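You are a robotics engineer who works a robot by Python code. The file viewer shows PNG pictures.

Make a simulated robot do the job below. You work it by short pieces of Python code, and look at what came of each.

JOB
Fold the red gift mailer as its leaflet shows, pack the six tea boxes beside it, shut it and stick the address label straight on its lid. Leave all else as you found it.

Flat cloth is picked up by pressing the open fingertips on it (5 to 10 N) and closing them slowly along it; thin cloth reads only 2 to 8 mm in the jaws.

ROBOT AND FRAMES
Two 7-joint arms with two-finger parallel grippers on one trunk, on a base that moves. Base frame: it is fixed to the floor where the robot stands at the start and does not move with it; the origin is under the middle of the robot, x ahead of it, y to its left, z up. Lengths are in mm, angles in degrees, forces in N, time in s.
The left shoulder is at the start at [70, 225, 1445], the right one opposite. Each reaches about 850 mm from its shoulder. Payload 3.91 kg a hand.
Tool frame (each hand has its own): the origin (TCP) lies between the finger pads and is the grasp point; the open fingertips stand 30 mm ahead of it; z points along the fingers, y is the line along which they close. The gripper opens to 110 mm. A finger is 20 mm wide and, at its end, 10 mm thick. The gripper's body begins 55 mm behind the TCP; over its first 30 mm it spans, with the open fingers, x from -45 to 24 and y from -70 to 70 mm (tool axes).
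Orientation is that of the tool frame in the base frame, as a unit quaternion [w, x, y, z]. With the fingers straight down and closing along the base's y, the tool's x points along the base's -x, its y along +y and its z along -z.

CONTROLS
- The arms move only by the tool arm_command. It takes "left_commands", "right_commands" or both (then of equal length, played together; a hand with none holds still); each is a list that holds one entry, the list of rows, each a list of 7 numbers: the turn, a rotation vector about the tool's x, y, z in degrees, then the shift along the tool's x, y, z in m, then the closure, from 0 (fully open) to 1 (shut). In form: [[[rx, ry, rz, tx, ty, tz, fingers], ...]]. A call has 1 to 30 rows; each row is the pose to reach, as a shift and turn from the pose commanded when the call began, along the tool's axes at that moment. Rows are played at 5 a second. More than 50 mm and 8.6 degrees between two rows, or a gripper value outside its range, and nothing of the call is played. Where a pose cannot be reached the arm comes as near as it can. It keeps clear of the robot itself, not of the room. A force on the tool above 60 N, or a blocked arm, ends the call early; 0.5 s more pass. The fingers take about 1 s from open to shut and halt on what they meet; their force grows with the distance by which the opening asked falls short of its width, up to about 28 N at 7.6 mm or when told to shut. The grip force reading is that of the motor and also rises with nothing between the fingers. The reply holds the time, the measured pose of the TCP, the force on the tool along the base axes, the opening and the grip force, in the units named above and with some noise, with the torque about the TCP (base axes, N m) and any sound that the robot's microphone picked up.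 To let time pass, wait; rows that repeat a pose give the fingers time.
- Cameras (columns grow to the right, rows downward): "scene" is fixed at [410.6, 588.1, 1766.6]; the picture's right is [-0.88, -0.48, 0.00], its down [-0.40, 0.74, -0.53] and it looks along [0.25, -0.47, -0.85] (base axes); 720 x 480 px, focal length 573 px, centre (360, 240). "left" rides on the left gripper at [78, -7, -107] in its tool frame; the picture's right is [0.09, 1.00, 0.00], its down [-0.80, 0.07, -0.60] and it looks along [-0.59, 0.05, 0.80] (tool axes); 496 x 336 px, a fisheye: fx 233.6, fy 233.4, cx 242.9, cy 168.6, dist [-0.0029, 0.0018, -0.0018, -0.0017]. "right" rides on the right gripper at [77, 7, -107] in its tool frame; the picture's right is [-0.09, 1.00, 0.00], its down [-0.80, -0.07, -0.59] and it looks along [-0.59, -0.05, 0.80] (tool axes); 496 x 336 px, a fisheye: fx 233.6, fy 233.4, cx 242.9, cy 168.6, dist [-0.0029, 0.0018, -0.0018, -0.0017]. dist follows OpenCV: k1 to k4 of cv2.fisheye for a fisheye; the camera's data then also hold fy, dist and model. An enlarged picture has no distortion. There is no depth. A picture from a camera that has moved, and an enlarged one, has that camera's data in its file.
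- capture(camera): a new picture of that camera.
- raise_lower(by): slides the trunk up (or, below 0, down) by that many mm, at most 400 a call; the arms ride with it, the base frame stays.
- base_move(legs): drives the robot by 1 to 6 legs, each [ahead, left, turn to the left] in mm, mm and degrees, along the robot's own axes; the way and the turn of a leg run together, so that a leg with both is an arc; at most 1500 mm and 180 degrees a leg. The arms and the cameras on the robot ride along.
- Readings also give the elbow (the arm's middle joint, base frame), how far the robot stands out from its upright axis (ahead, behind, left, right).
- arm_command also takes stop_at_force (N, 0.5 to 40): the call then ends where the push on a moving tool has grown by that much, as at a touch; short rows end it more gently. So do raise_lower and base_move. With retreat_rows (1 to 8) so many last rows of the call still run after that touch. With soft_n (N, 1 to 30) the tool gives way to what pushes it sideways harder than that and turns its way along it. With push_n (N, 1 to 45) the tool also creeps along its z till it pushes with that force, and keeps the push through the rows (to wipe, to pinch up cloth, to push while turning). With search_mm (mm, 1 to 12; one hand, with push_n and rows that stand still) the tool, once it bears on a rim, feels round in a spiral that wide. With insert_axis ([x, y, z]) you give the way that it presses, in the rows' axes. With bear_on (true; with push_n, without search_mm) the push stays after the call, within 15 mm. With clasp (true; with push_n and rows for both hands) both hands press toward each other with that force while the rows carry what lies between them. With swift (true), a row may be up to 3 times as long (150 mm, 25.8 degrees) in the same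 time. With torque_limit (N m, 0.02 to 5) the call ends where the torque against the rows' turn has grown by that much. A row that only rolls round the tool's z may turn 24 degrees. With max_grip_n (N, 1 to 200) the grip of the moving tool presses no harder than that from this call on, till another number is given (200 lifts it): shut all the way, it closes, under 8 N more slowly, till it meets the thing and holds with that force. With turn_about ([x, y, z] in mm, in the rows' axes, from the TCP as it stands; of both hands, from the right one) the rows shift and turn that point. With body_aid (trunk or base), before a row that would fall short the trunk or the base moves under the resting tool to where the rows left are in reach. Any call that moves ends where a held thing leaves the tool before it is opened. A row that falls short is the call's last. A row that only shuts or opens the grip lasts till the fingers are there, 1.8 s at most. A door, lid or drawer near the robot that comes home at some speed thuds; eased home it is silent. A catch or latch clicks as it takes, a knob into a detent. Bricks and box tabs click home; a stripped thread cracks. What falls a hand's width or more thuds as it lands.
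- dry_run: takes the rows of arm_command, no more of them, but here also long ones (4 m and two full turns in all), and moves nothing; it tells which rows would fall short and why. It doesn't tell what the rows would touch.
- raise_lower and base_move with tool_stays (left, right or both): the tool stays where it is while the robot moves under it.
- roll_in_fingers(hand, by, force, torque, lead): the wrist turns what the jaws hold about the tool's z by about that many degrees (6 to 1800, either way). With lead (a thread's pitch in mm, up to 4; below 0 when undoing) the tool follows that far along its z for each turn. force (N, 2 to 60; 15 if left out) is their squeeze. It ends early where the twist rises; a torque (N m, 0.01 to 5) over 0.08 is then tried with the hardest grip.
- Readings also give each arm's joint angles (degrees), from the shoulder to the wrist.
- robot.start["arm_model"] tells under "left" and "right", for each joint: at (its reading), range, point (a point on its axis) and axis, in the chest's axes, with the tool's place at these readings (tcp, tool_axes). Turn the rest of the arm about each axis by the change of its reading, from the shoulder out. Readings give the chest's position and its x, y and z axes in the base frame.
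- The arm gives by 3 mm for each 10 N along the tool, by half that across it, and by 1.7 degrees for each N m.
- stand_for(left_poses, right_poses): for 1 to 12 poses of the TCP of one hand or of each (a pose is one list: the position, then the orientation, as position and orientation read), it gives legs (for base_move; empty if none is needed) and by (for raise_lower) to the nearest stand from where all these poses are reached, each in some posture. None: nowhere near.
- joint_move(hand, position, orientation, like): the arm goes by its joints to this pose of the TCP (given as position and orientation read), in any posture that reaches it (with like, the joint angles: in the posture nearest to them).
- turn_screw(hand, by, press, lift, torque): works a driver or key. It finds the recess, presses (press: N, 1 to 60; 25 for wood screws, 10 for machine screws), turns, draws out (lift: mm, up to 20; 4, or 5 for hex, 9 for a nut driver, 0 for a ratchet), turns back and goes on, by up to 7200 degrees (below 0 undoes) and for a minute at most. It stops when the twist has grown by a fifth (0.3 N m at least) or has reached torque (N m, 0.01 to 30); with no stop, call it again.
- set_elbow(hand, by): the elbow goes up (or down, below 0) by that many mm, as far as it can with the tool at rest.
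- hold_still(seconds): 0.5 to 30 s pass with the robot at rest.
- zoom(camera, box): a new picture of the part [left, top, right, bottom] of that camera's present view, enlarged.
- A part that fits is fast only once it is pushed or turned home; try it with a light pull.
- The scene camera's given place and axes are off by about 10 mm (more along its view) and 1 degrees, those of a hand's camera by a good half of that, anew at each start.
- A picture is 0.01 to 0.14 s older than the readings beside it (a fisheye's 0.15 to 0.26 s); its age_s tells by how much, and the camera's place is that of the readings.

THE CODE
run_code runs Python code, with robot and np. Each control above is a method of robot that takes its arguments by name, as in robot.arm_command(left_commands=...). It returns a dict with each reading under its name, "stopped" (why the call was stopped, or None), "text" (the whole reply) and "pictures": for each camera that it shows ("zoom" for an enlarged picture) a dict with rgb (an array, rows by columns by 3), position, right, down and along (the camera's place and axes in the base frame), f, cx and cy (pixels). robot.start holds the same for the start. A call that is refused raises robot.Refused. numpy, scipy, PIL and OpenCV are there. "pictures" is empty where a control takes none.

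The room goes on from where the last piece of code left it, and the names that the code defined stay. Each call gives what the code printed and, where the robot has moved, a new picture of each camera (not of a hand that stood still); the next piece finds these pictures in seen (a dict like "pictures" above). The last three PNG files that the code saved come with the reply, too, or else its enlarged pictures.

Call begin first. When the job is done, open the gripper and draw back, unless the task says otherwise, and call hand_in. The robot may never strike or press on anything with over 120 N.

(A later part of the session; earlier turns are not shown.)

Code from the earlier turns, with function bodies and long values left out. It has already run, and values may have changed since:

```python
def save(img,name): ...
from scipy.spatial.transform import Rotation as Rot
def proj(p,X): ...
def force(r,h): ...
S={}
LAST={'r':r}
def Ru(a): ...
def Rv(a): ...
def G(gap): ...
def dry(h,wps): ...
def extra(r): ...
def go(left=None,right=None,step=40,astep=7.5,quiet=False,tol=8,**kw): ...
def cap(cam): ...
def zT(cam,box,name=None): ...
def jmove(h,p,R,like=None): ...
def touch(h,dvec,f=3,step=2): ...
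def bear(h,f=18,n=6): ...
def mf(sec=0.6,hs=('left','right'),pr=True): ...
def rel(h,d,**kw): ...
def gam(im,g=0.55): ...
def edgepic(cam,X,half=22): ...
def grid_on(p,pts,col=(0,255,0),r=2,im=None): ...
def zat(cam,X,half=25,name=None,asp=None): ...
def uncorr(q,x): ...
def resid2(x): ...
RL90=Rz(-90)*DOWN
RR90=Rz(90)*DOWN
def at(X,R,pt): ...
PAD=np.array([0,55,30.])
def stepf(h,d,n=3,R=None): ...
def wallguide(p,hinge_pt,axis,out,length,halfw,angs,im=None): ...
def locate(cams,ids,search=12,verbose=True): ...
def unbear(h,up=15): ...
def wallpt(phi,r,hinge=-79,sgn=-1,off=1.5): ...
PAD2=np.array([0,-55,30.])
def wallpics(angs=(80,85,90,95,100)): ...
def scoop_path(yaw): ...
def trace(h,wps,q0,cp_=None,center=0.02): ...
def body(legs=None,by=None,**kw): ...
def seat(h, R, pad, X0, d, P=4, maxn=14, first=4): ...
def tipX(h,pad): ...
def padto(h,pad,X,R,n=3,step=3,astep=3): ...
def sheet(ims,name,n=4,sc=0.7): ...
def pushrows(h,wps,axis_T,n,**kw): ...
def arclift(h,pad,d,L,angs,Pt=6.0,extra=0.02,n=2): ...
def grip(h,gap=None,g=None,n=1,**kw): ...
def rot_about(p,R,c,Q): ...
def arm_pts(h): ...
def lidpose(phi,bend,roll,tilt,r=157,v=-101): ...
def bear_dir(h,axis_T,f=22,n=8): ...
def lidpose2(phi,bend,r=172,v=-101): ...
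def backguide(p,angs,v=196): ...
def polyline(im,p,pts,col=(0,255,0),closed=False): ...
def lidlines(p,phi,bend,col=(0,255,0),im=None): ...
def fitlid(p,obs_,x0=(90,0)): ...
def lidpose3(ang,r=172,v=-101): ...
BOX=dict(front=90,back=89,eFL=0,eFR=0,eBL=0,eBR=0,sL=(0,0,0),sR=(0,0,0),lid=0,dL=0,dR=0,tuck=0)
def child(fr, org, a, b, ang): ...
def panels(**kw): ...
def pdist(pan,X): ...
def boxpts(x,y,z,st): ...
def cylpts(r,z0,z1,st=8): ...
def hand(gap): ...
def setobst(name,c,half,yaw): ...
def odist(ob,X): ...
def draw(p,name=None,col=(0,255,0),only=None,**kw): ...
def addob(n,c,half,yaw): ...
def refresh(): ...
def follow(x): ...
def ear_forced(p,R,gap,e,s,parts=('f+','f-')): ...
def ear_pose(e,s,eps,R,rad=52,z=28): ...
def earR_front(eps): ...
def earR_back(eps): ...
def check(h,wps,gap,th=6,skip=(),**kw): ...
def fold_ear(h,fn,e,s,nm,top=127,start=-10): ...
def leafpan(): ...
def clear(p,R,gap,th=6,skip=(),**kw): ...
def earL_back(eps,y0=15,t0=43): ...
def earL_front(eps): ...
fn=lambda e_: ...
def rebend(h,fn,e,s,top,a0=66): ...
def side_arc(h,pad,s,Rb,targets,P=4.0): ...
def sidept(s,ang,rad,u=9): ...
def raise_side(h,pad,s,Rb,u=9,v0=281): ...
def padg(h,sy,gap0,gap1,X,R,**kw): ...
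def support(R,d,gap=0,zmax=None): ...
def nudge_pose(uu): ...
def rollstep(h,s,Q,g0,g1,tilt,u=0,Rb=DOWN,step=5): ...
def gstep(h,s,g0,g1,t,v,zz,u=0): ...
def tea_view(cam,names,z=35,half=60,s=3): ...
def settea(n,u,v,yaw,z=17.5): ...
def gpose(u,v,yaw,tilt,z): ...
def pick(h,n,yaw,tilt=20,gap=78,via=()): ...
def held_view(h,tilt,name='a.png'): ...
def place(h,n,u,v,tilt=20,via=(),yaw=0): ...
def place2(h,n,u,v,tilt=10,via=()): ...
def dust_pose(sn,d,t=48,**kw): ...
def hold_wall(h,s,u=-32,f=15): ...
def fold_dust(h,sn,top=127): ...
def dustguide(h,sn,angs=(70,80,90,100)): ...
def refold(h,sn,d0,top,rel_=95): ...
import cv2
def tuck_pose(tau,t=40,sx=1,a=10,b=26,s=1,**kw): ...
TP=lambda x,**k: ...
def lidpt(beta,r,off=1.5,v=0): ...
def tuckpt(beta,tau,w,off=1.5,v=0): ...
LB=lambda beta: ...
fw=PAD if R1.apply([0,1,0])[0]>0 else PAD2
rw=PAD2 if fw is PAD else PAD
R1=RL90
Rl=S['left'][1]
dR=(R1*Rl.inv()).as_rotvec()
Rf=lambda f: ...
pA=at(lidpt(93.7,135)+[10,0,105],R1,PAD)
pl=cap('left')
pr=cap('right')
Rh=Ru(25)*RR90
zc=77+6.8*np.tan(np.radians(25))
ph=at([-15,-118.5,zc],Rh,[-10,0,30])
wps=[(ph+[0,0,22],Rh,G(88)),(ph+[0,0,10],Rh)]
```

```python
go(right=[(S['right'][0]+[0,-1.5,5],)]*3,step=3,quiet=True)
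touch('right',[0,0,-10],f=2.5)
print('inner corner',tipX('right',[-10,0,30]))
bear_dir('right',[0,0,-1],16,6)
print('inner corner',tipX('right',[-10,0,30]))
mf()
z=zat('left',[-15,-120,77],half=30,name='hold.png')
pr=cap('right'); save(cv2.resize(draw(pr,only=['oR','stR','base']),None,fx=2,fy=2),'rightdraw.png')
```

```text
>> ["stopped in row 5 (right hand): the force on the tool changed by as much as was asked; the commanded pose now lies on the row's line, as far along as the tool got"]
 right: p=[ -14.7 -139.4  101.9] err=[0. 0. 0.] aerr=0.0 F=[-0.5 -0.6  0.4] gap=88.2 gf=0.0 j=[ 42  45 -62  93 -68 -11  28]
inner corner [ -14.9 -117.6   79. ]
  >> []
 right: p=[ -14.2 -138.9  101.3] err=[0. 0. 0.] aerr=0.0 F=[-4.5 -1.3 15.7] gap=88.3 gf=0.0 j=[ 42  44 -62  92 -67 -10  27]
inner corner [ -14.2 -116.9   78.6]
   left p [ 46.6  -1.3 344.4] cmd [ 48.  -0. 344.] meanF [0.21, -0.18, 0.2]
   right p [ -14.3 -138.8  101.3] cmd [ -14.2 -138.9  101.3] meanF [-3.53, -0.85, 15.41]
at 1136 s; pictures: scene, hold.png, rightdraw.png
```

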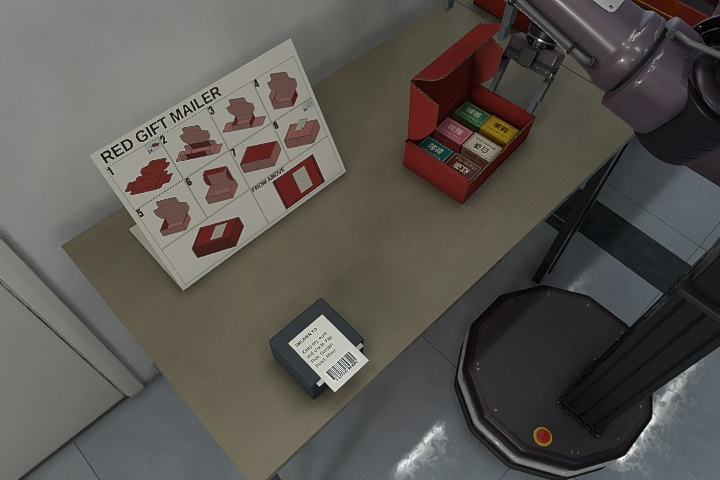

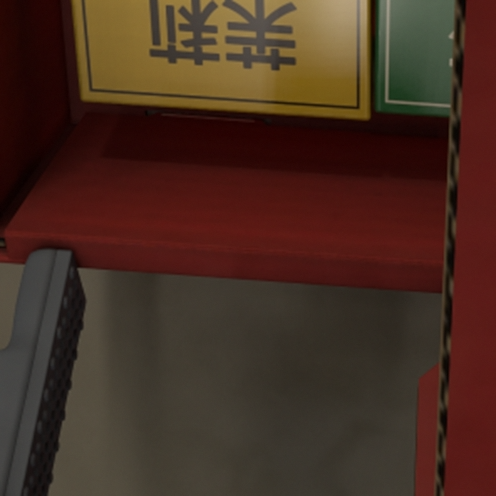

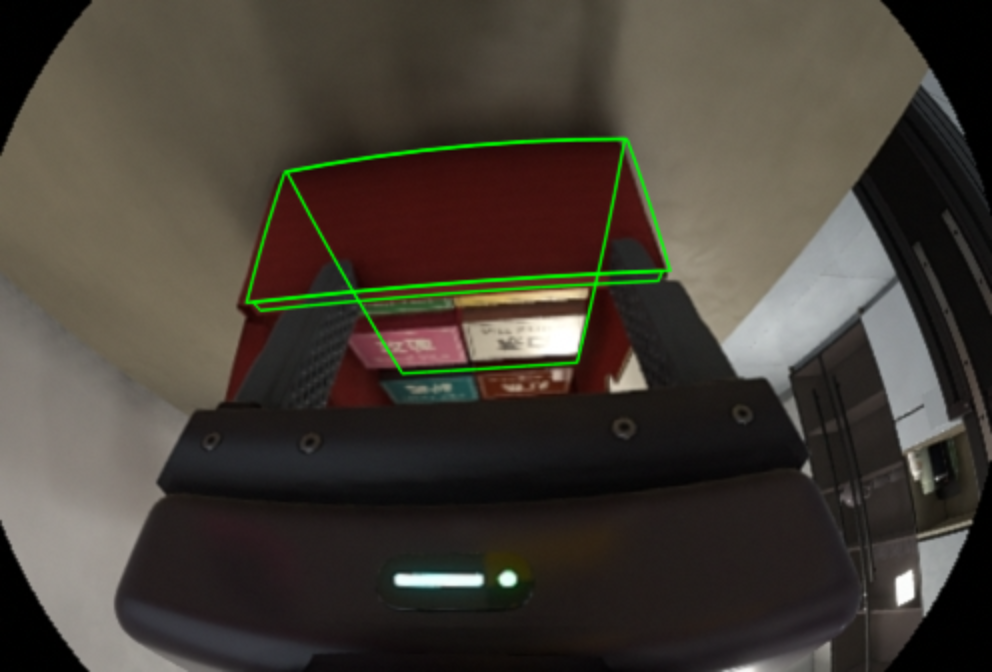

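```python
VV=-5
pB=at(lidpt(93.7,135,v=VV)+[12,0,0],R1,PAD)
check('left',[(pB,R1)],110,th=4)
go(left=[(pB,R1)],step=15,quiet=True)
f0=mf(hs=('left',))['left']
for b in (93,85,75,65,55,48):
    X0=S['left'][0]+R1.apply(PAD)
    f=padto('left',PAD,lidpt(b,135,v=VV),R1,n=3,step=4)
    print(b,np.round(f-f0,2),np.round(force(LAST['r'],'right'),1),extra(LAST['r']))
pl=cap('left'); save(cv2.resize(draw(pl,lid=LB(48)),None,fx=2,fy=2),'leftdraw.png')
pr=cap('right'); save(cv2.resize(draw(pr,lid=LB(48)),None,fx=2,fy=2),'rightdraw.png')
z=zT('scene',[380,20,570,220],'boxnow.png')
```

```text
check left {}
   left p [ 50.1  -6.2 239.3] cmd [ 50.  -5. 239.] meanF [-0.31, -0.4, -0.32]
93 [0.4 0.3 0.4] [-2.5 -2.  15.1] []
85 [1.1 0.4 0.5] [-2.8 -1.  15.2] []
75 [1.7 0.7 1.1] [-4.4 -2.3 17.3] []
65 [2.5 0.1 0.2] [-4.2 -0.7 18.1] []
55 [1.9 0.2 2.1] [-3.8 -1.3 17. ] []
48 [2.1 0.3 1.1] [-3.7 -2.  16. ] []
at 1150 s; pictures: scene, left, leftdraw.png, rightdraw.png, boxnow.png
```

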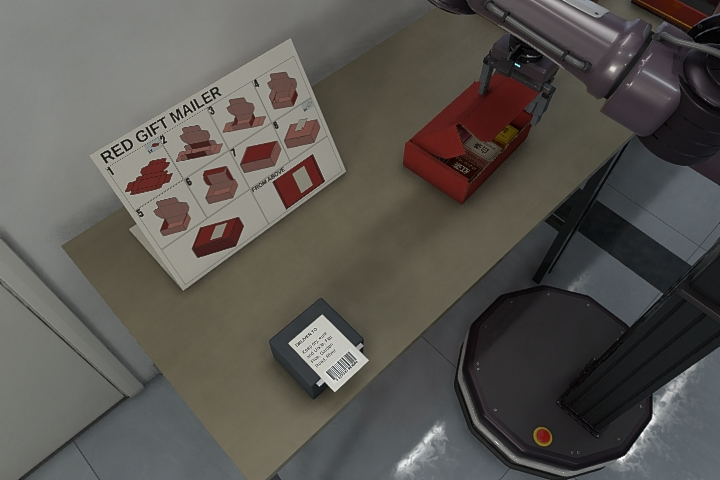

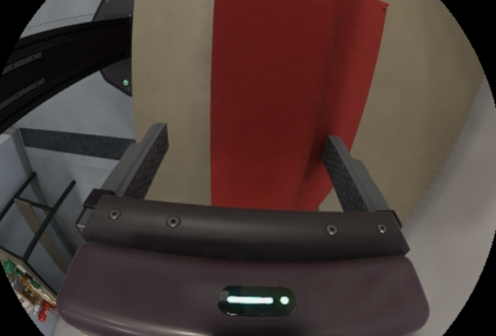

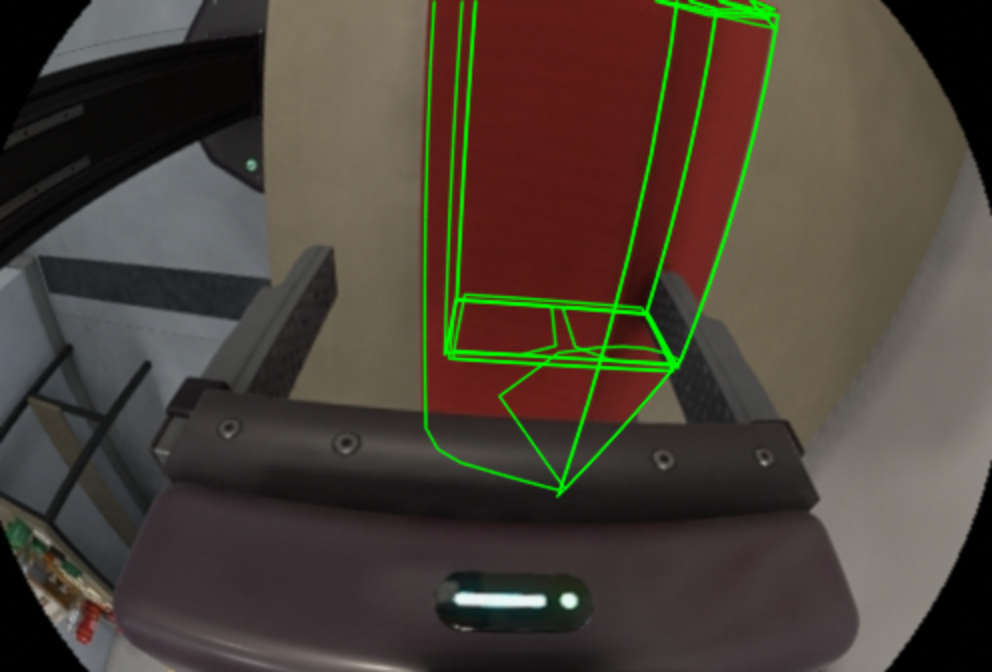

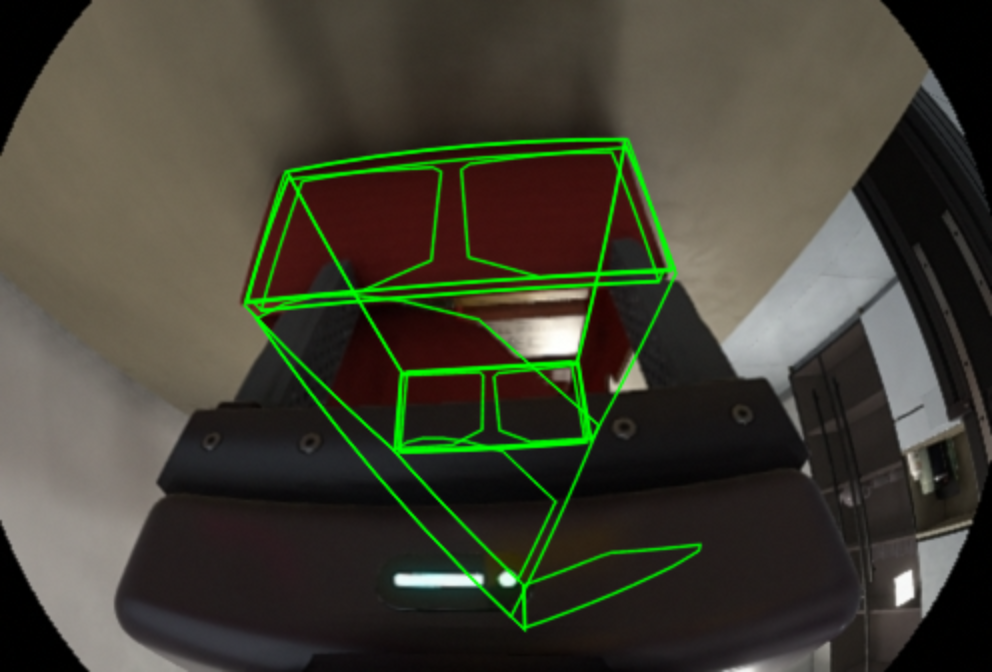

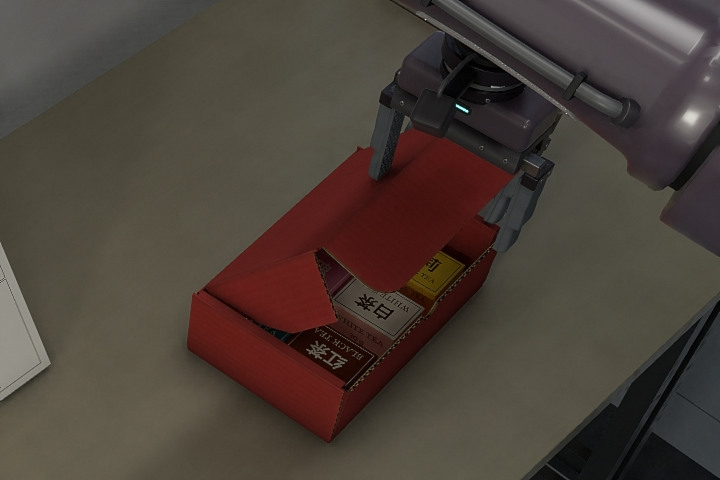

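```python
for b in (42,36,28,20,12):
    f=padto('left',PAD,lidpt(b,135,v=VV),R1,n=3,step=3)
    print(b,np.round(f-f0,2),np.round(force(LAST['r'],'right'),1),extra(LAST['r']))
    if np.linalg.norm(f-f0)>6: break
pr=cap('right'); save(cv2.resize(draw(pr,lid=LB(b),only=['lid','tuck','F','B']),None,fx=2,fy=2),'rightdraw.png')
z=zT('scene',[380,50,560,220],'boxnow.png'); draw(z,'boxnow2.png',lid=LB(b),only=['lid','tuck','F','B','dL'])
```

```text
42 [1.  0.6 1.9] [-2.8 -2.3 17.4] []
36 [1.8 0.3 1.1] [-3.8 -1.  17.2] []
28 [1.1 0.8 1.6] [-3.3 -1.3 17.2] []
20 [1.4 0.6 1.6] [-2.6 -0.9 17.5] []
12 [1.4 0.3 1.7] [-2.4 -1.8 16.5] []
at 1160 s; pictures: scene, left, rightdraw.png, boxnow.png, boxnow2.png
```

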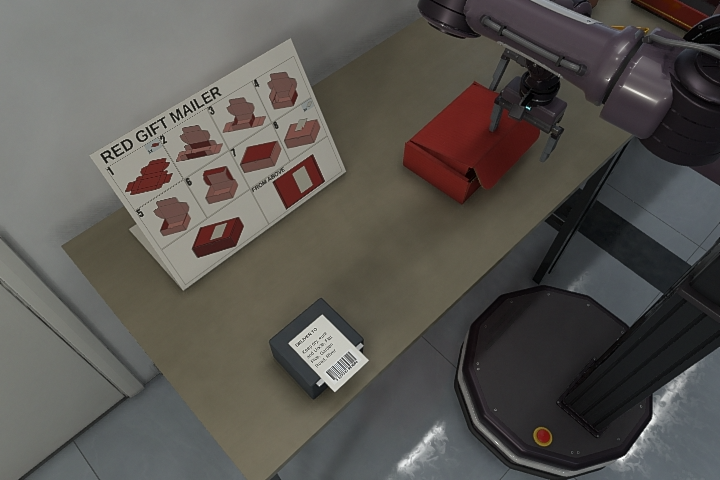

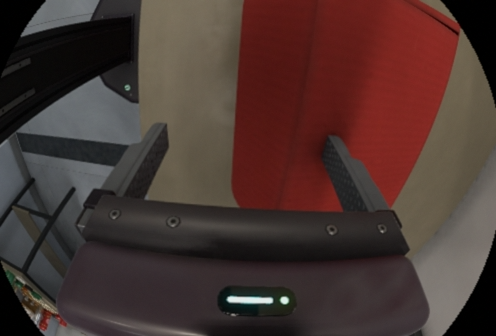

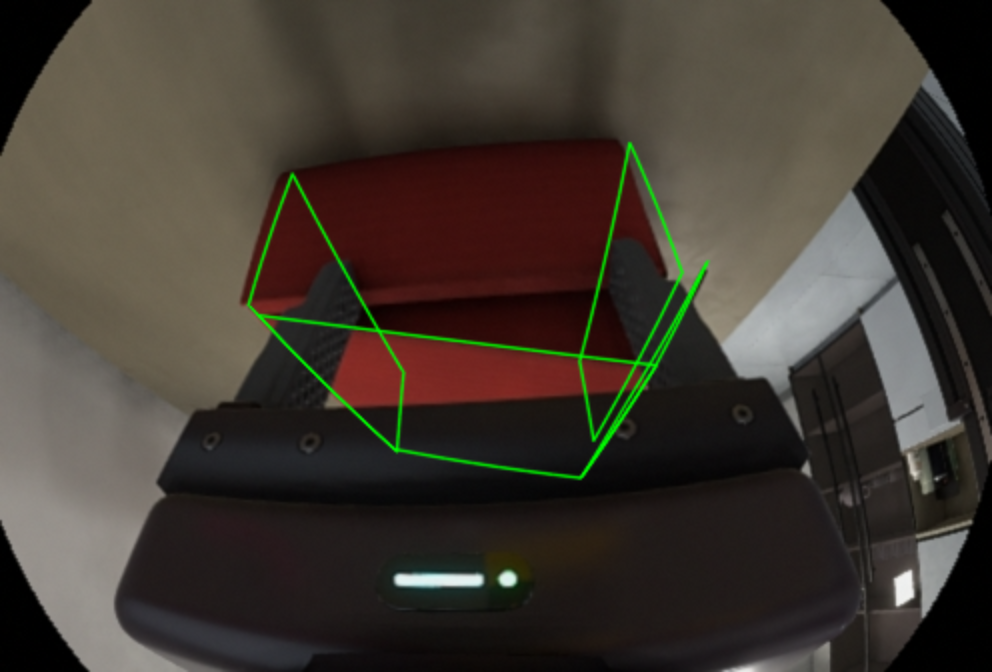

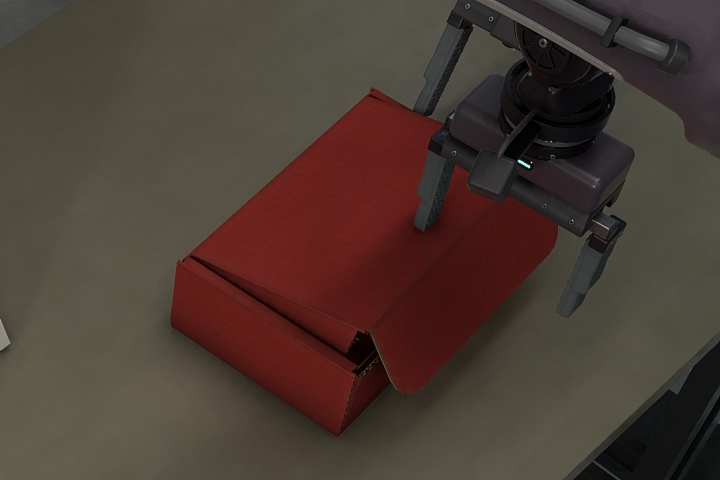

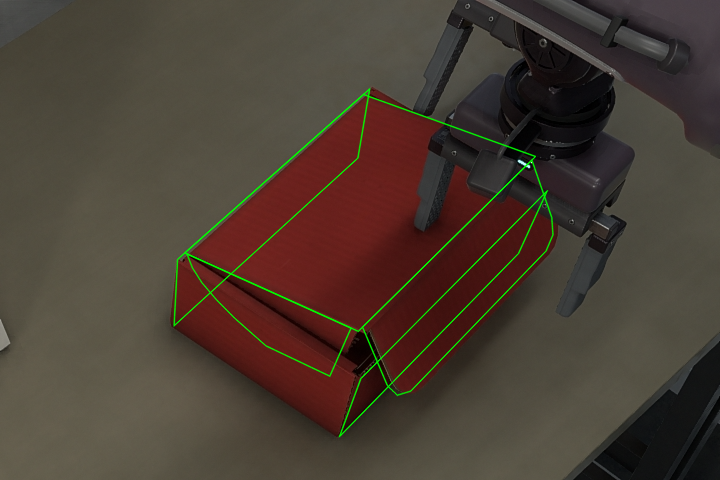

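```python
BOX['back']=89.5
for b in (20,30,40,50,58):
    f=padto('left',PAD,lidpt(b,135,v=VV),R1,n=3,step=4)
    print(b,np.round(f-f0,2))
z=zT('scene',[380,40,570,220],'boxnow.png')
im=draw(z,lid=LB(45),only=['lid','tuck','F','B','dL']); save(im,'boxnow2.png')
pr=cap('right'); save(cv2.resize(draw(pr,lid=LB(45),only=['lid','tuck','F','B','dR']),None,fx=2,fy=2),'rightdraw.png')
```

```text
20 [0.5 0.4 0.7]
30 [0.5 0.4 0.4]
40 [0.4 0.7 0. ]
50 [0.4 0.4 0.6]
58 [ 0.4  0.4 -0.1]
at 1169 s; pictures: scene, left, boxnow.png, boxnow2.png, rightdraw.png
```

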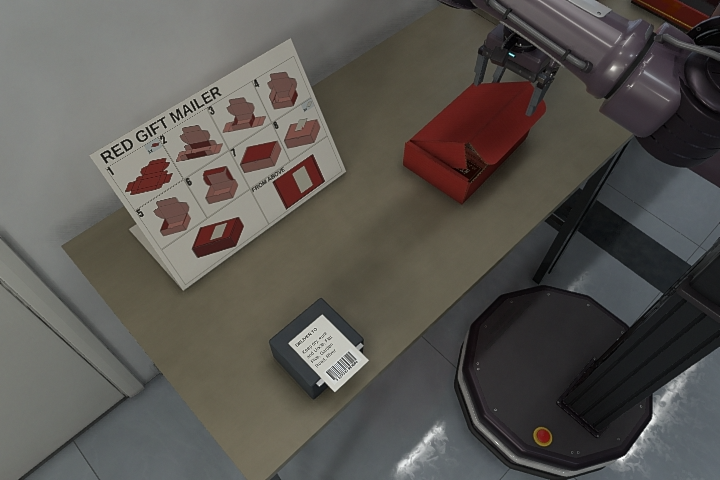

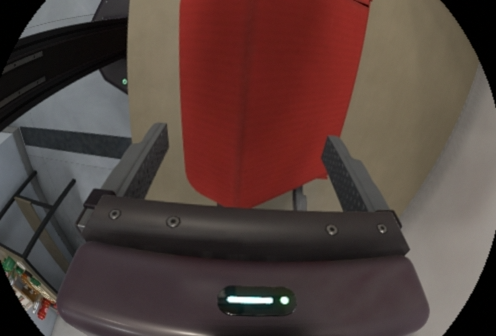

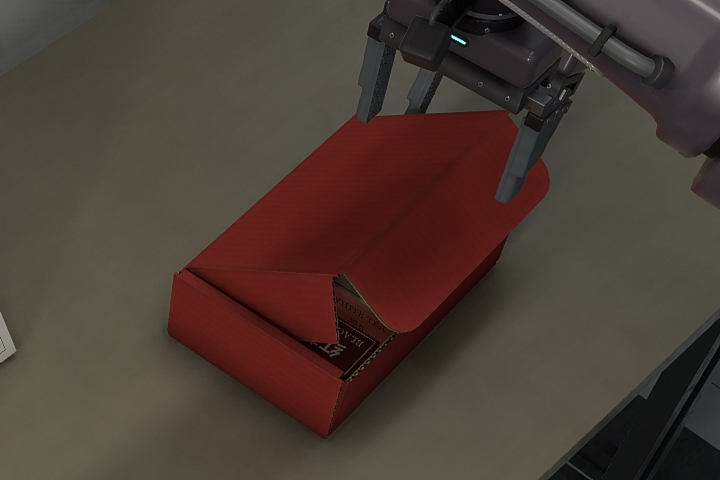

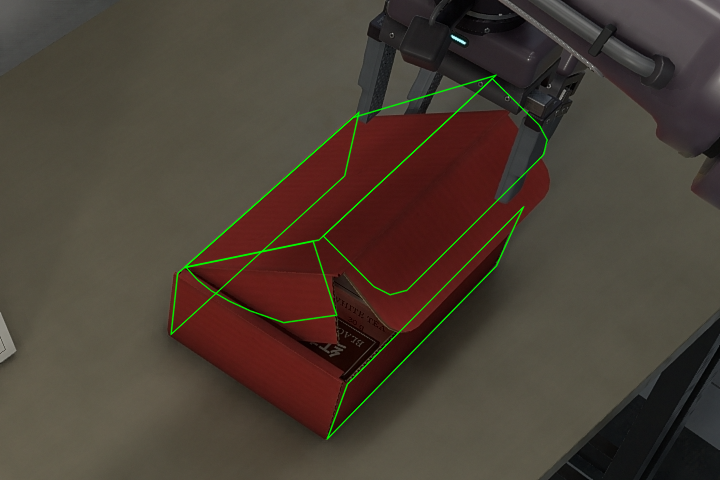

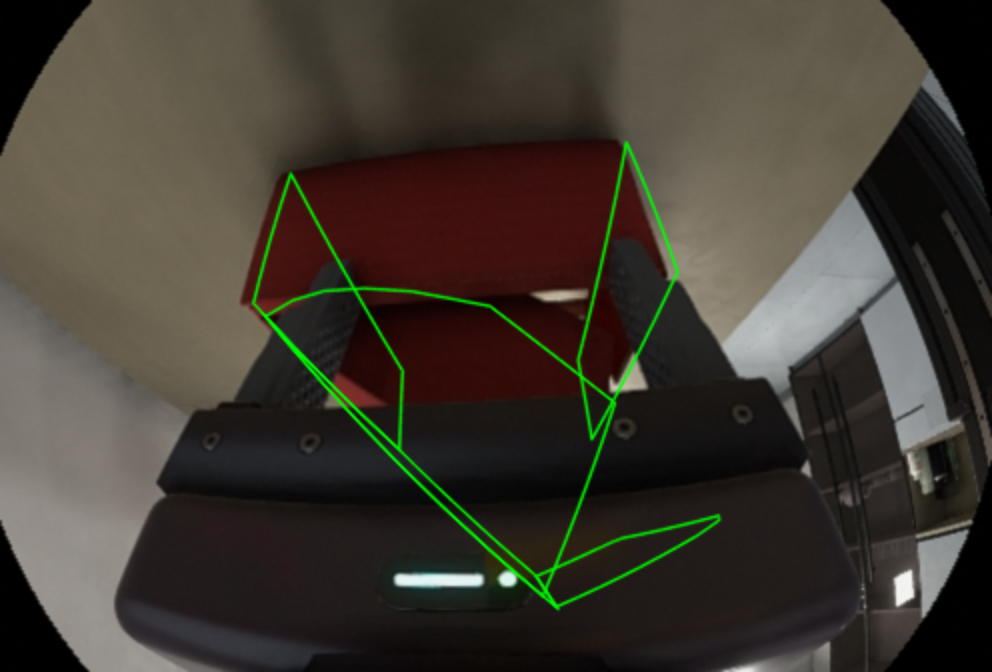

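```python
z=zT('scene',[440,120,520,210]); z2=zT('scene',[480,60,560,150])
pl=cap('left')
def dr(p,**kw): return draw(p,only=['lid','tuck','F','B','dL'],**kw)
kw=dict(lid=LB(30),tuck=65)
save(np.hstack([z['rgb'],dr(z,**kw)]),'a.png')
save(np.hstack([z2['rgb'],dr(z2,**kw)]),'b.png')
save(cv2.resize(dr(pl,**kw),None,fx=2,fy=2),'c.png')
```

```text
at 1169 s; pictures: a.png, b.png, c.png
```

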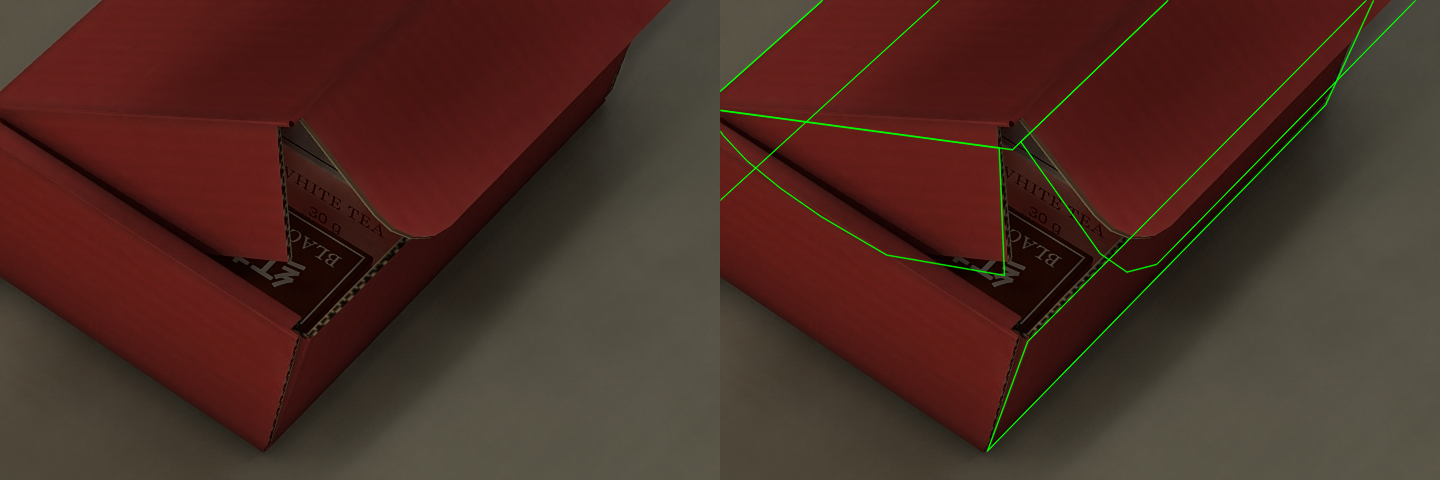

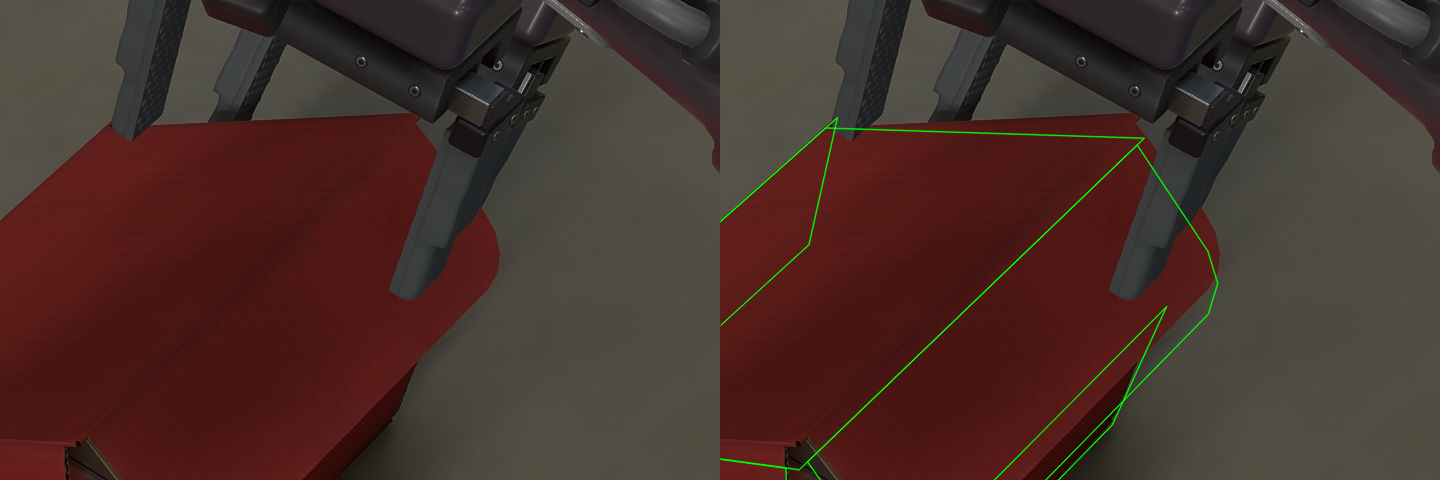

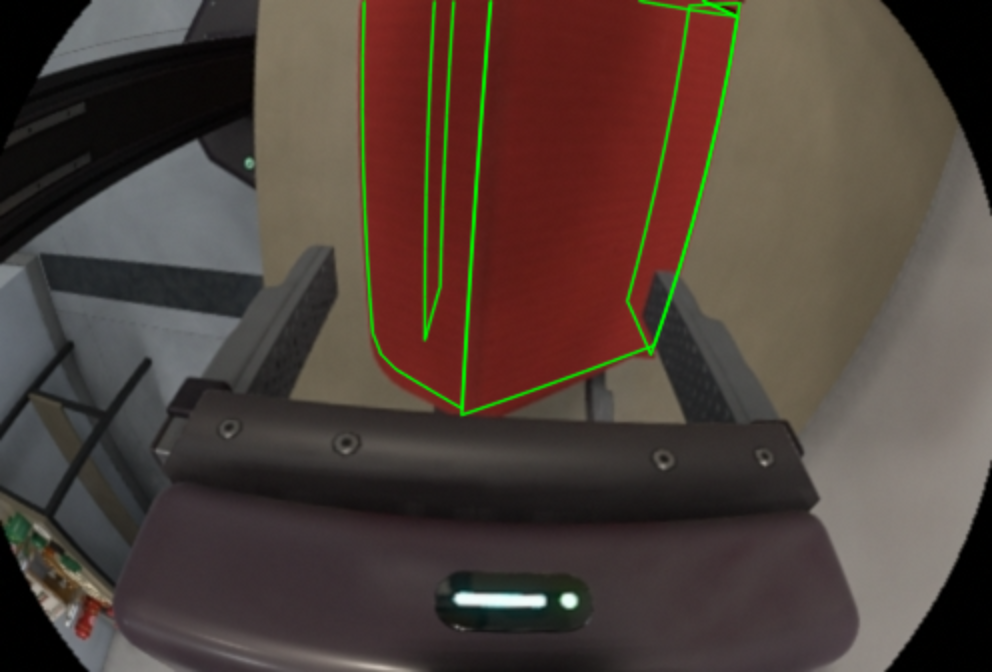

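```python
from scipy.optimize import least_squares
def P_(name,a,b,off=0,**kw):
    (o,ea,eb,n),_=panels(**kw)[name]; return o+ea*a+eb*b-n*off
obs=[(z,'lid',113,154,0,(293,123)),(z,'tuck',108,0,0,(302,120)),(z,'tuck',108,50,0,(388,222)),(z,'tuck',90,68,0,(441,231)),
     (z2,'lid',-113,154,0,(417,114)),(z2,'tuck',-108,50,0,(493,224)),(z2,'tuck',-90,68,0,(490,288)),(z2,'lid',-113,0,0,(106,127))]
def res(x):
    kw=dict(back=x[0],lid=180-x[1]-x[0],tuck=x[2]); out=[]
    for p,n,a,b,off,uv in obs: out+=list(np.ravel(proj(p,P_(n,a,b,off,**kw)))-uv)
    return np.array(out)
s=least_squares(res,[89,35,65]); print(s.x,res(s.x).round(0))
kw=dict(back=s.x[0],lid=180-s.x[1]-s.x[0],tuck=s.x[2],front=89)
save(np.hstack([dr(z,**kw),dr(z2,**kw)]),'a.png')
save(cv2.resize(dr(pl,**kw),None,fx=2,fy=2),'c.png')
pr=cap('right'); save(cv2.resize(draw(pr,only=['lid','tuck','F','B','dR','oR'],**kw),None,fx=2,fy=2),'rightdraw.png')
```

```text
[91.2 34.4 64.9] [-6.  2. -6. -3. -6.  4.  1.  6.  5. -1. -0. -1.  6. -3.  3.  3.]
at 1169 s; pictures: a.png, c.png, rightdraw.png
```

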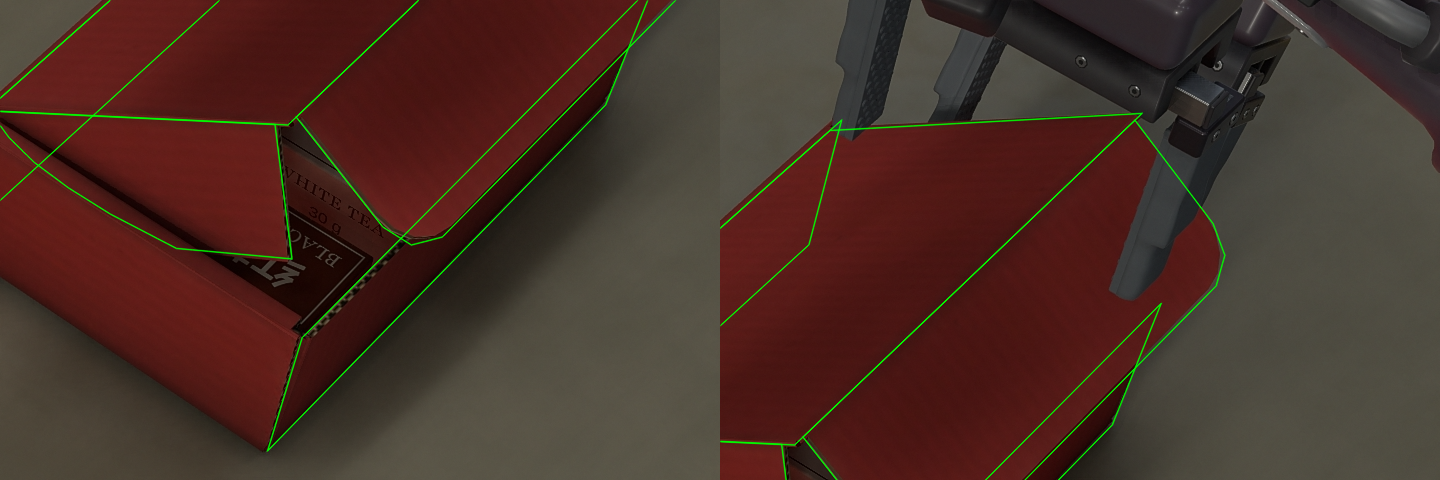

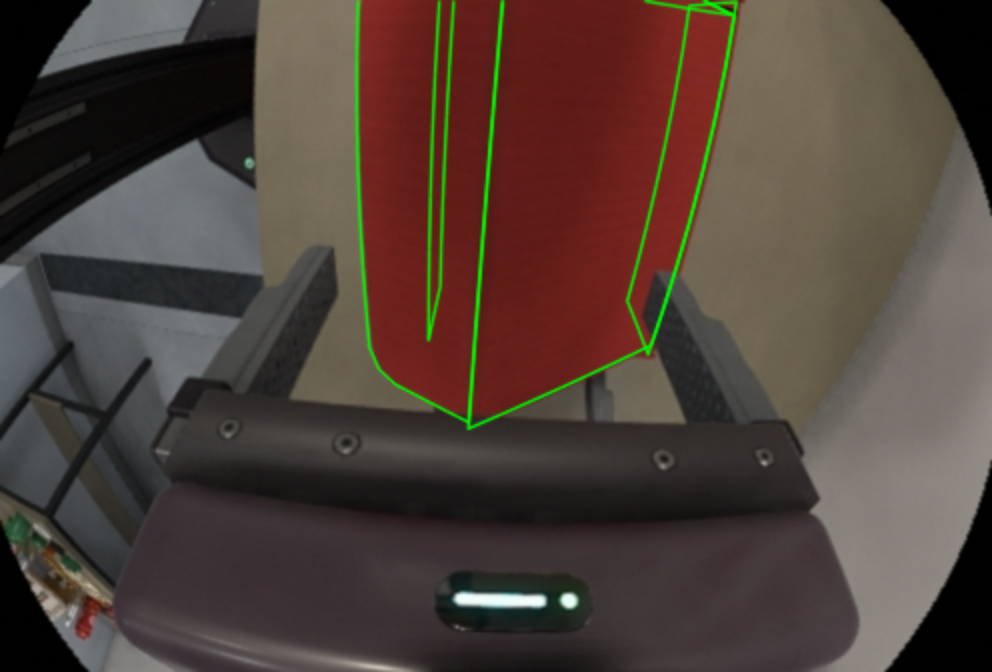

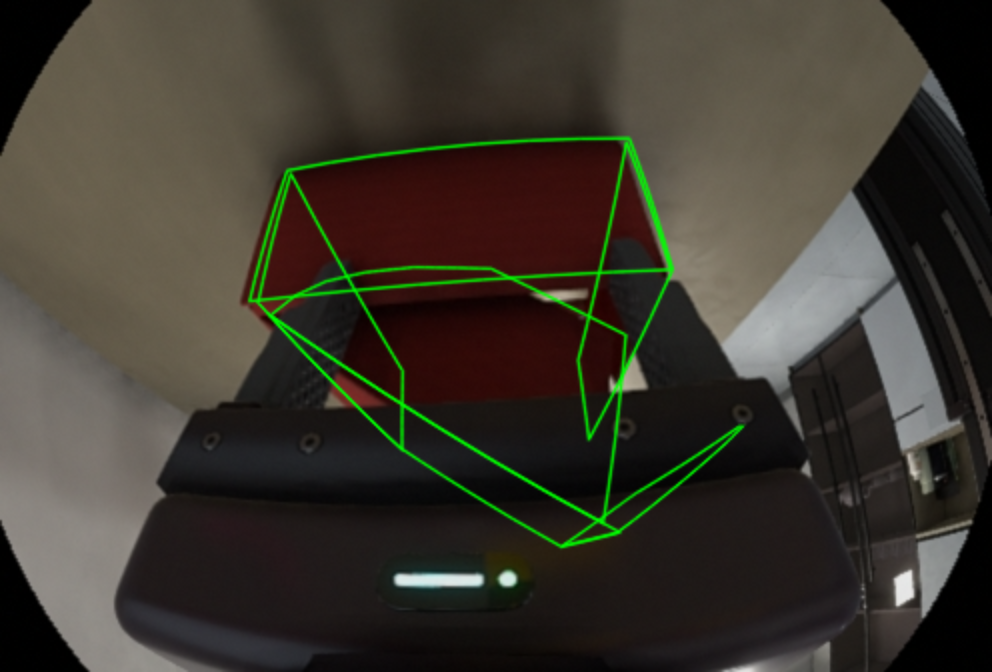

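```python
BOX.update(back=90,front=88,tuck=65); BOX['lid']=LB(34.4)
R2=Rv(-15)*RL90
Xa=tuckpt(34.4,65,40,off=16,v=VV)
wps=[(at(Xa+[0,0,25],R2,PAD2),R2),(at(Xa,R2,PAD2),R2)]
check('left',wps,110,th=5); print(dry('left',wps))
go(left=wps,step=10,astep=4)
f0=mf(hs=('left',))['left']
for b,t in ((34.4,65),(34,72),(33.5,80),(33,88),(32,95)):
    f=padto('left',PAD2,tuckpt(b,t,40,v=VV),R2,n=3,step=2.5)
    print(b,t,np.round(f-f0,2),tipX('left',PAD2)-tuckpt(b,t,40,v=VV),np.round(force(LAST['r'],'right'),1),extra(LAST['r']))
z=zT('scene',[440,120,520,210]); kw=dict(lid=LB(32),tuck=95)
save(np.hstack([z['rgb'],dr(z,**kw)]),'a.png')
```

```text
check left {}
every row is in reach
 left: p=[-45.5  -4.4 197.5] err=[-0.2  0.6 -0.6] aerr=0.4 F=[-0.9 -0.   0. ] gap=109.7 gf=0.1 j=[ 101    8 -119  111  -64  -13  105]
   left p [-45.7  -4.3 197.7] cmd [-45.3  -5.  198.1] meanF [0.04, -0.19, 0.05]
34.4 65 [-0.3  0.1  0.3] [ 0.2  0.8 -0.4] [-0.8 -0.9 15.7] []
34 72 [-1.8  0.4  1.1] [-1.9  0.4  0.6] [-1.4  0.1 16. ] []
33.5 80 [-2.5  0.5  0.6] [-0.9 -0.3 -0.1] [-1.6  0.2 16.7] []
33 88 [-3.   0.8  1.2] [-0.9  0.4  2.1] [-1.9 -0.7 16.2] []
32 95 [-3.5  0.1  1.2] [-1.7  0.8  0.6] [-1.6 -1.9 15.6] []
at 1178 s; pictures: scene, left, a.png
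```

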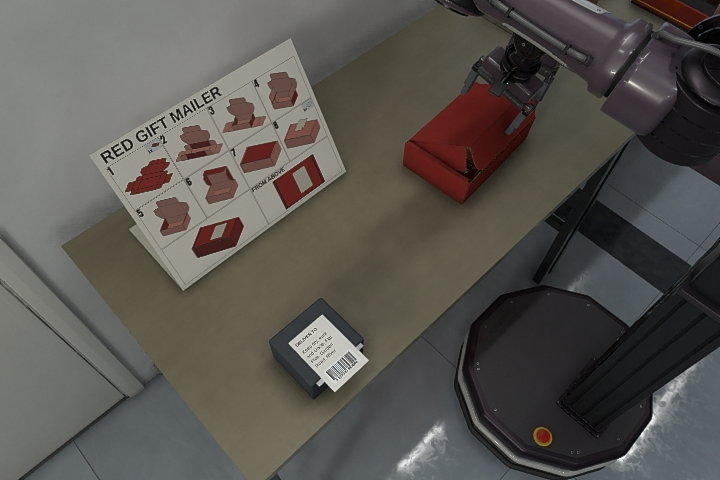

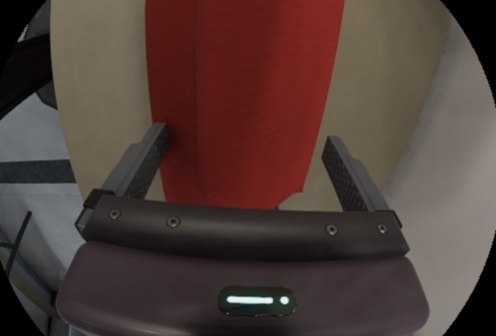

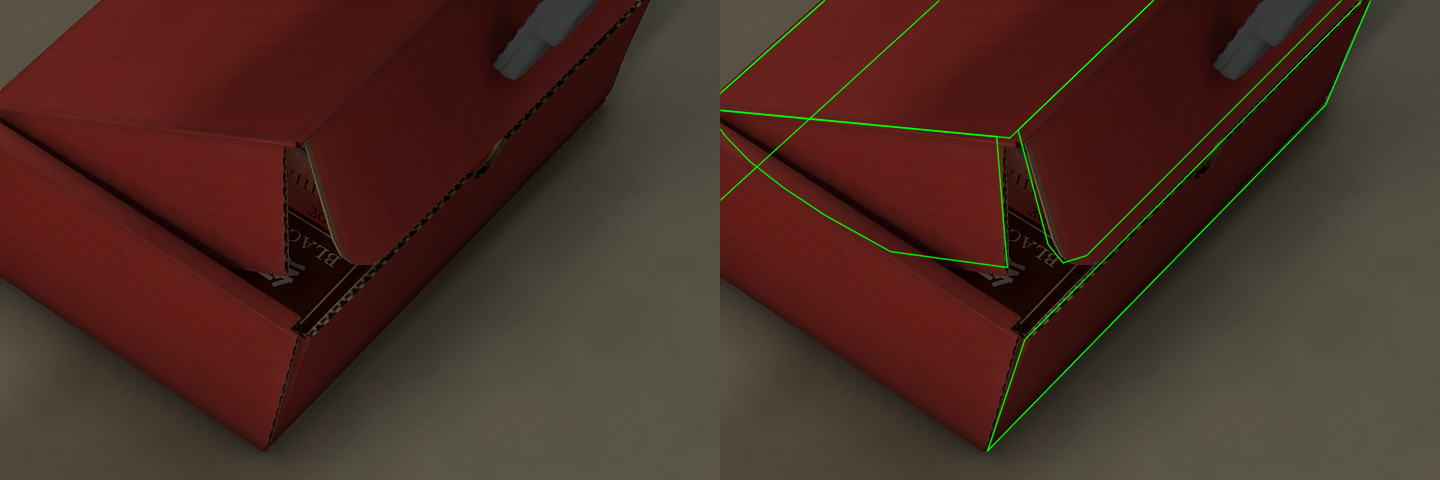

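```python
for b,t in ((32,101),(31,107)):
    f=padto('left',PAD2,tuckpt(b,t,40,v=VV),R2,n=3,step=2)
    print(b,t,np.round(f-f0,2),tipX('left',PAD2),tipX('left',PAD2)-tuckpt(b,t,40,v=VV),np.round(force(LAST['r'],'right'),1),extra(LAST['r']))
z=zT('scene',[440,120,520,210]); kw=dict(lid=LB(30),tuck=103)
save(np.hstack([gam(z['rgb']) if False else z['rgb'],dr(z,**kw)]),'a.png')
print(tuckpt(30,103,68,0), P_('F',0,73))
zr=zat('right',[-75,-105,85],half=25,name='b.png')
pl=cap('left'); save(cv2.resize(dr(pl,**kw),None,fx=2,fy=2),'c.png')
```

```text
32 101 [-4.3 -0.1  1.6] [-69.4  -5.2 119. ] [-2.  -0.2 -0.3] [-1.2 -0.1 15.5] []
31 107 [-4.2  0.8  1.8] [-66.4  -5.4 116.5] [-2.3 -0.4  1.2] [-0.9 -0.9 15.1] []
[-74.2   0.   86.5] [-81.5   0.   74.5]
at 1181 s; pictures: scene, left, a.png, b.png, c.png
```

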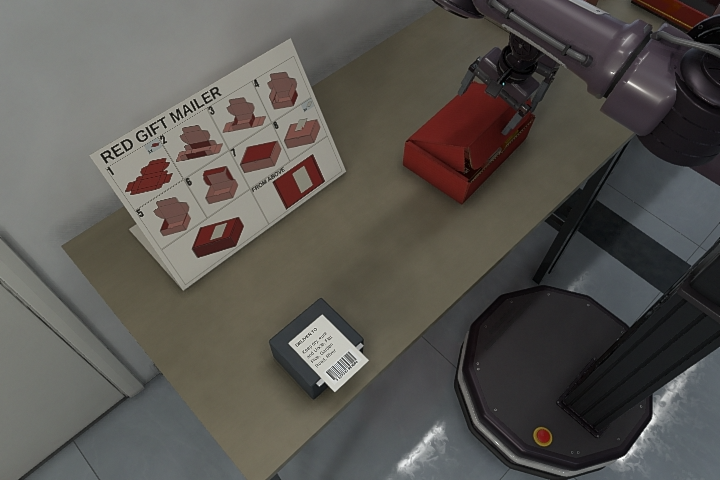

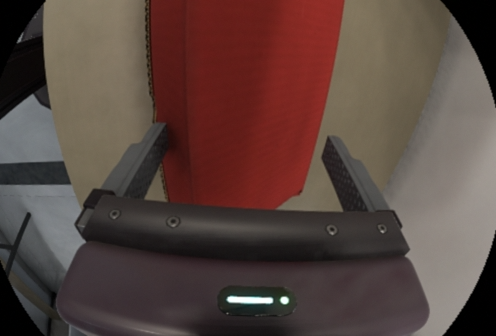

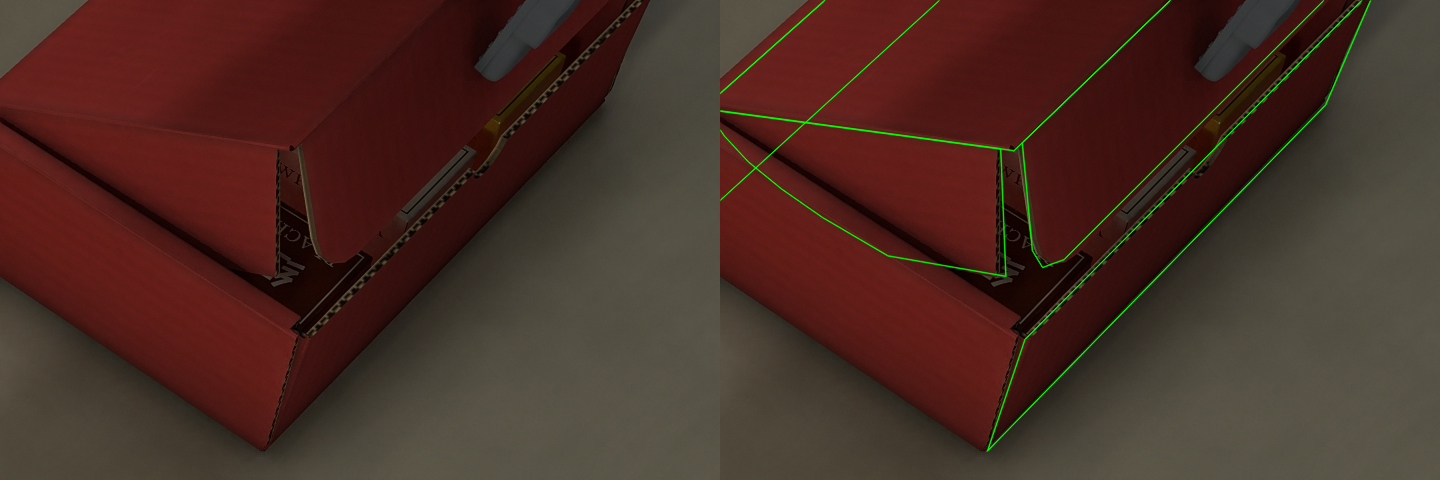

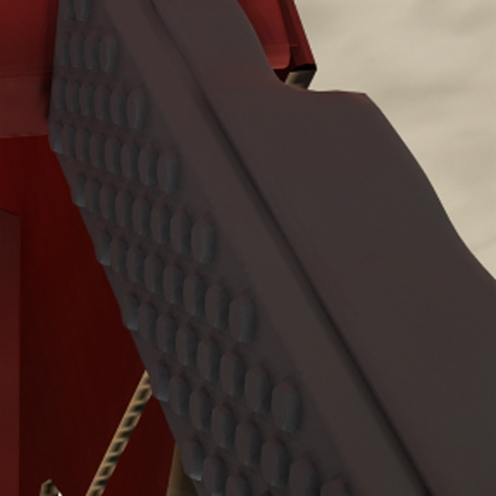

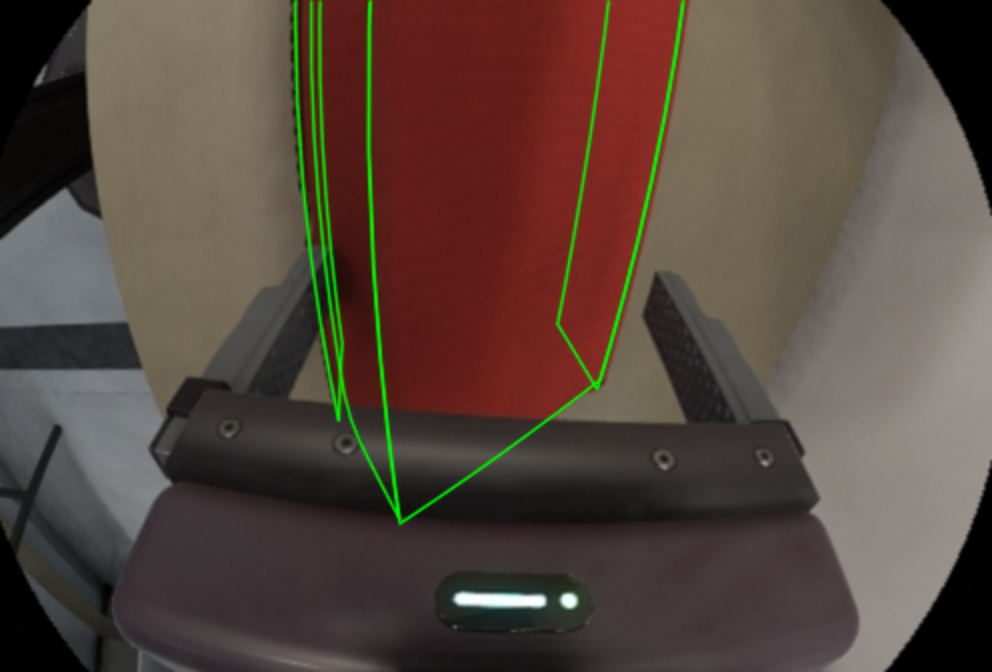

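```python
for b,t in ((28.5,107),(26,107),(24,106.5),(22,106),(20,105)):
    f=padto('left',PAD2,tuckpt(b,t,40,v=VV),R2,n=3,step=2)
    print(b,t,np.round(f-f0,2),tipX('left',PAD2),np.round(force(LAST['r'],'right'),1),extra(LAST['r']))
    if (f-f0)[2]>6: break
z=zT('scene',[440,120,520,210]); kw=dict(lid=LB(b-1),tuck=t-4)
save(np.hstack([z['rgb'],dr(z,**kw)]),'a.png')
z=zT('scene',[460,100,550,170],'b.png')
```

```text
28.5 107 [-3.5  0.3  1.2] [-66.7  -3.7 109.9] [-1.6 -0.9 15.2] []
26 107 [-3.2 -0.1  1.4] [-69.2  -4.3 104.2] [-1.   0.4 15.5] []
24 106.5 [-3.8  0.7  1.6] [-68.6  -3.7  99.7] [-0.3 -0.8 16. ] []
22 106 [-2.7 -0.   1.3] [-71.2  -5.   94.2] [-0.3 -0.1 15.9] []
20 105 [-3.2 -0.1  1.2] [-71.6  -3.5  88.7] [-0.5 -0.8 15.6] []
at 1188 s; pictures: scene, left, a.png, b.png
```

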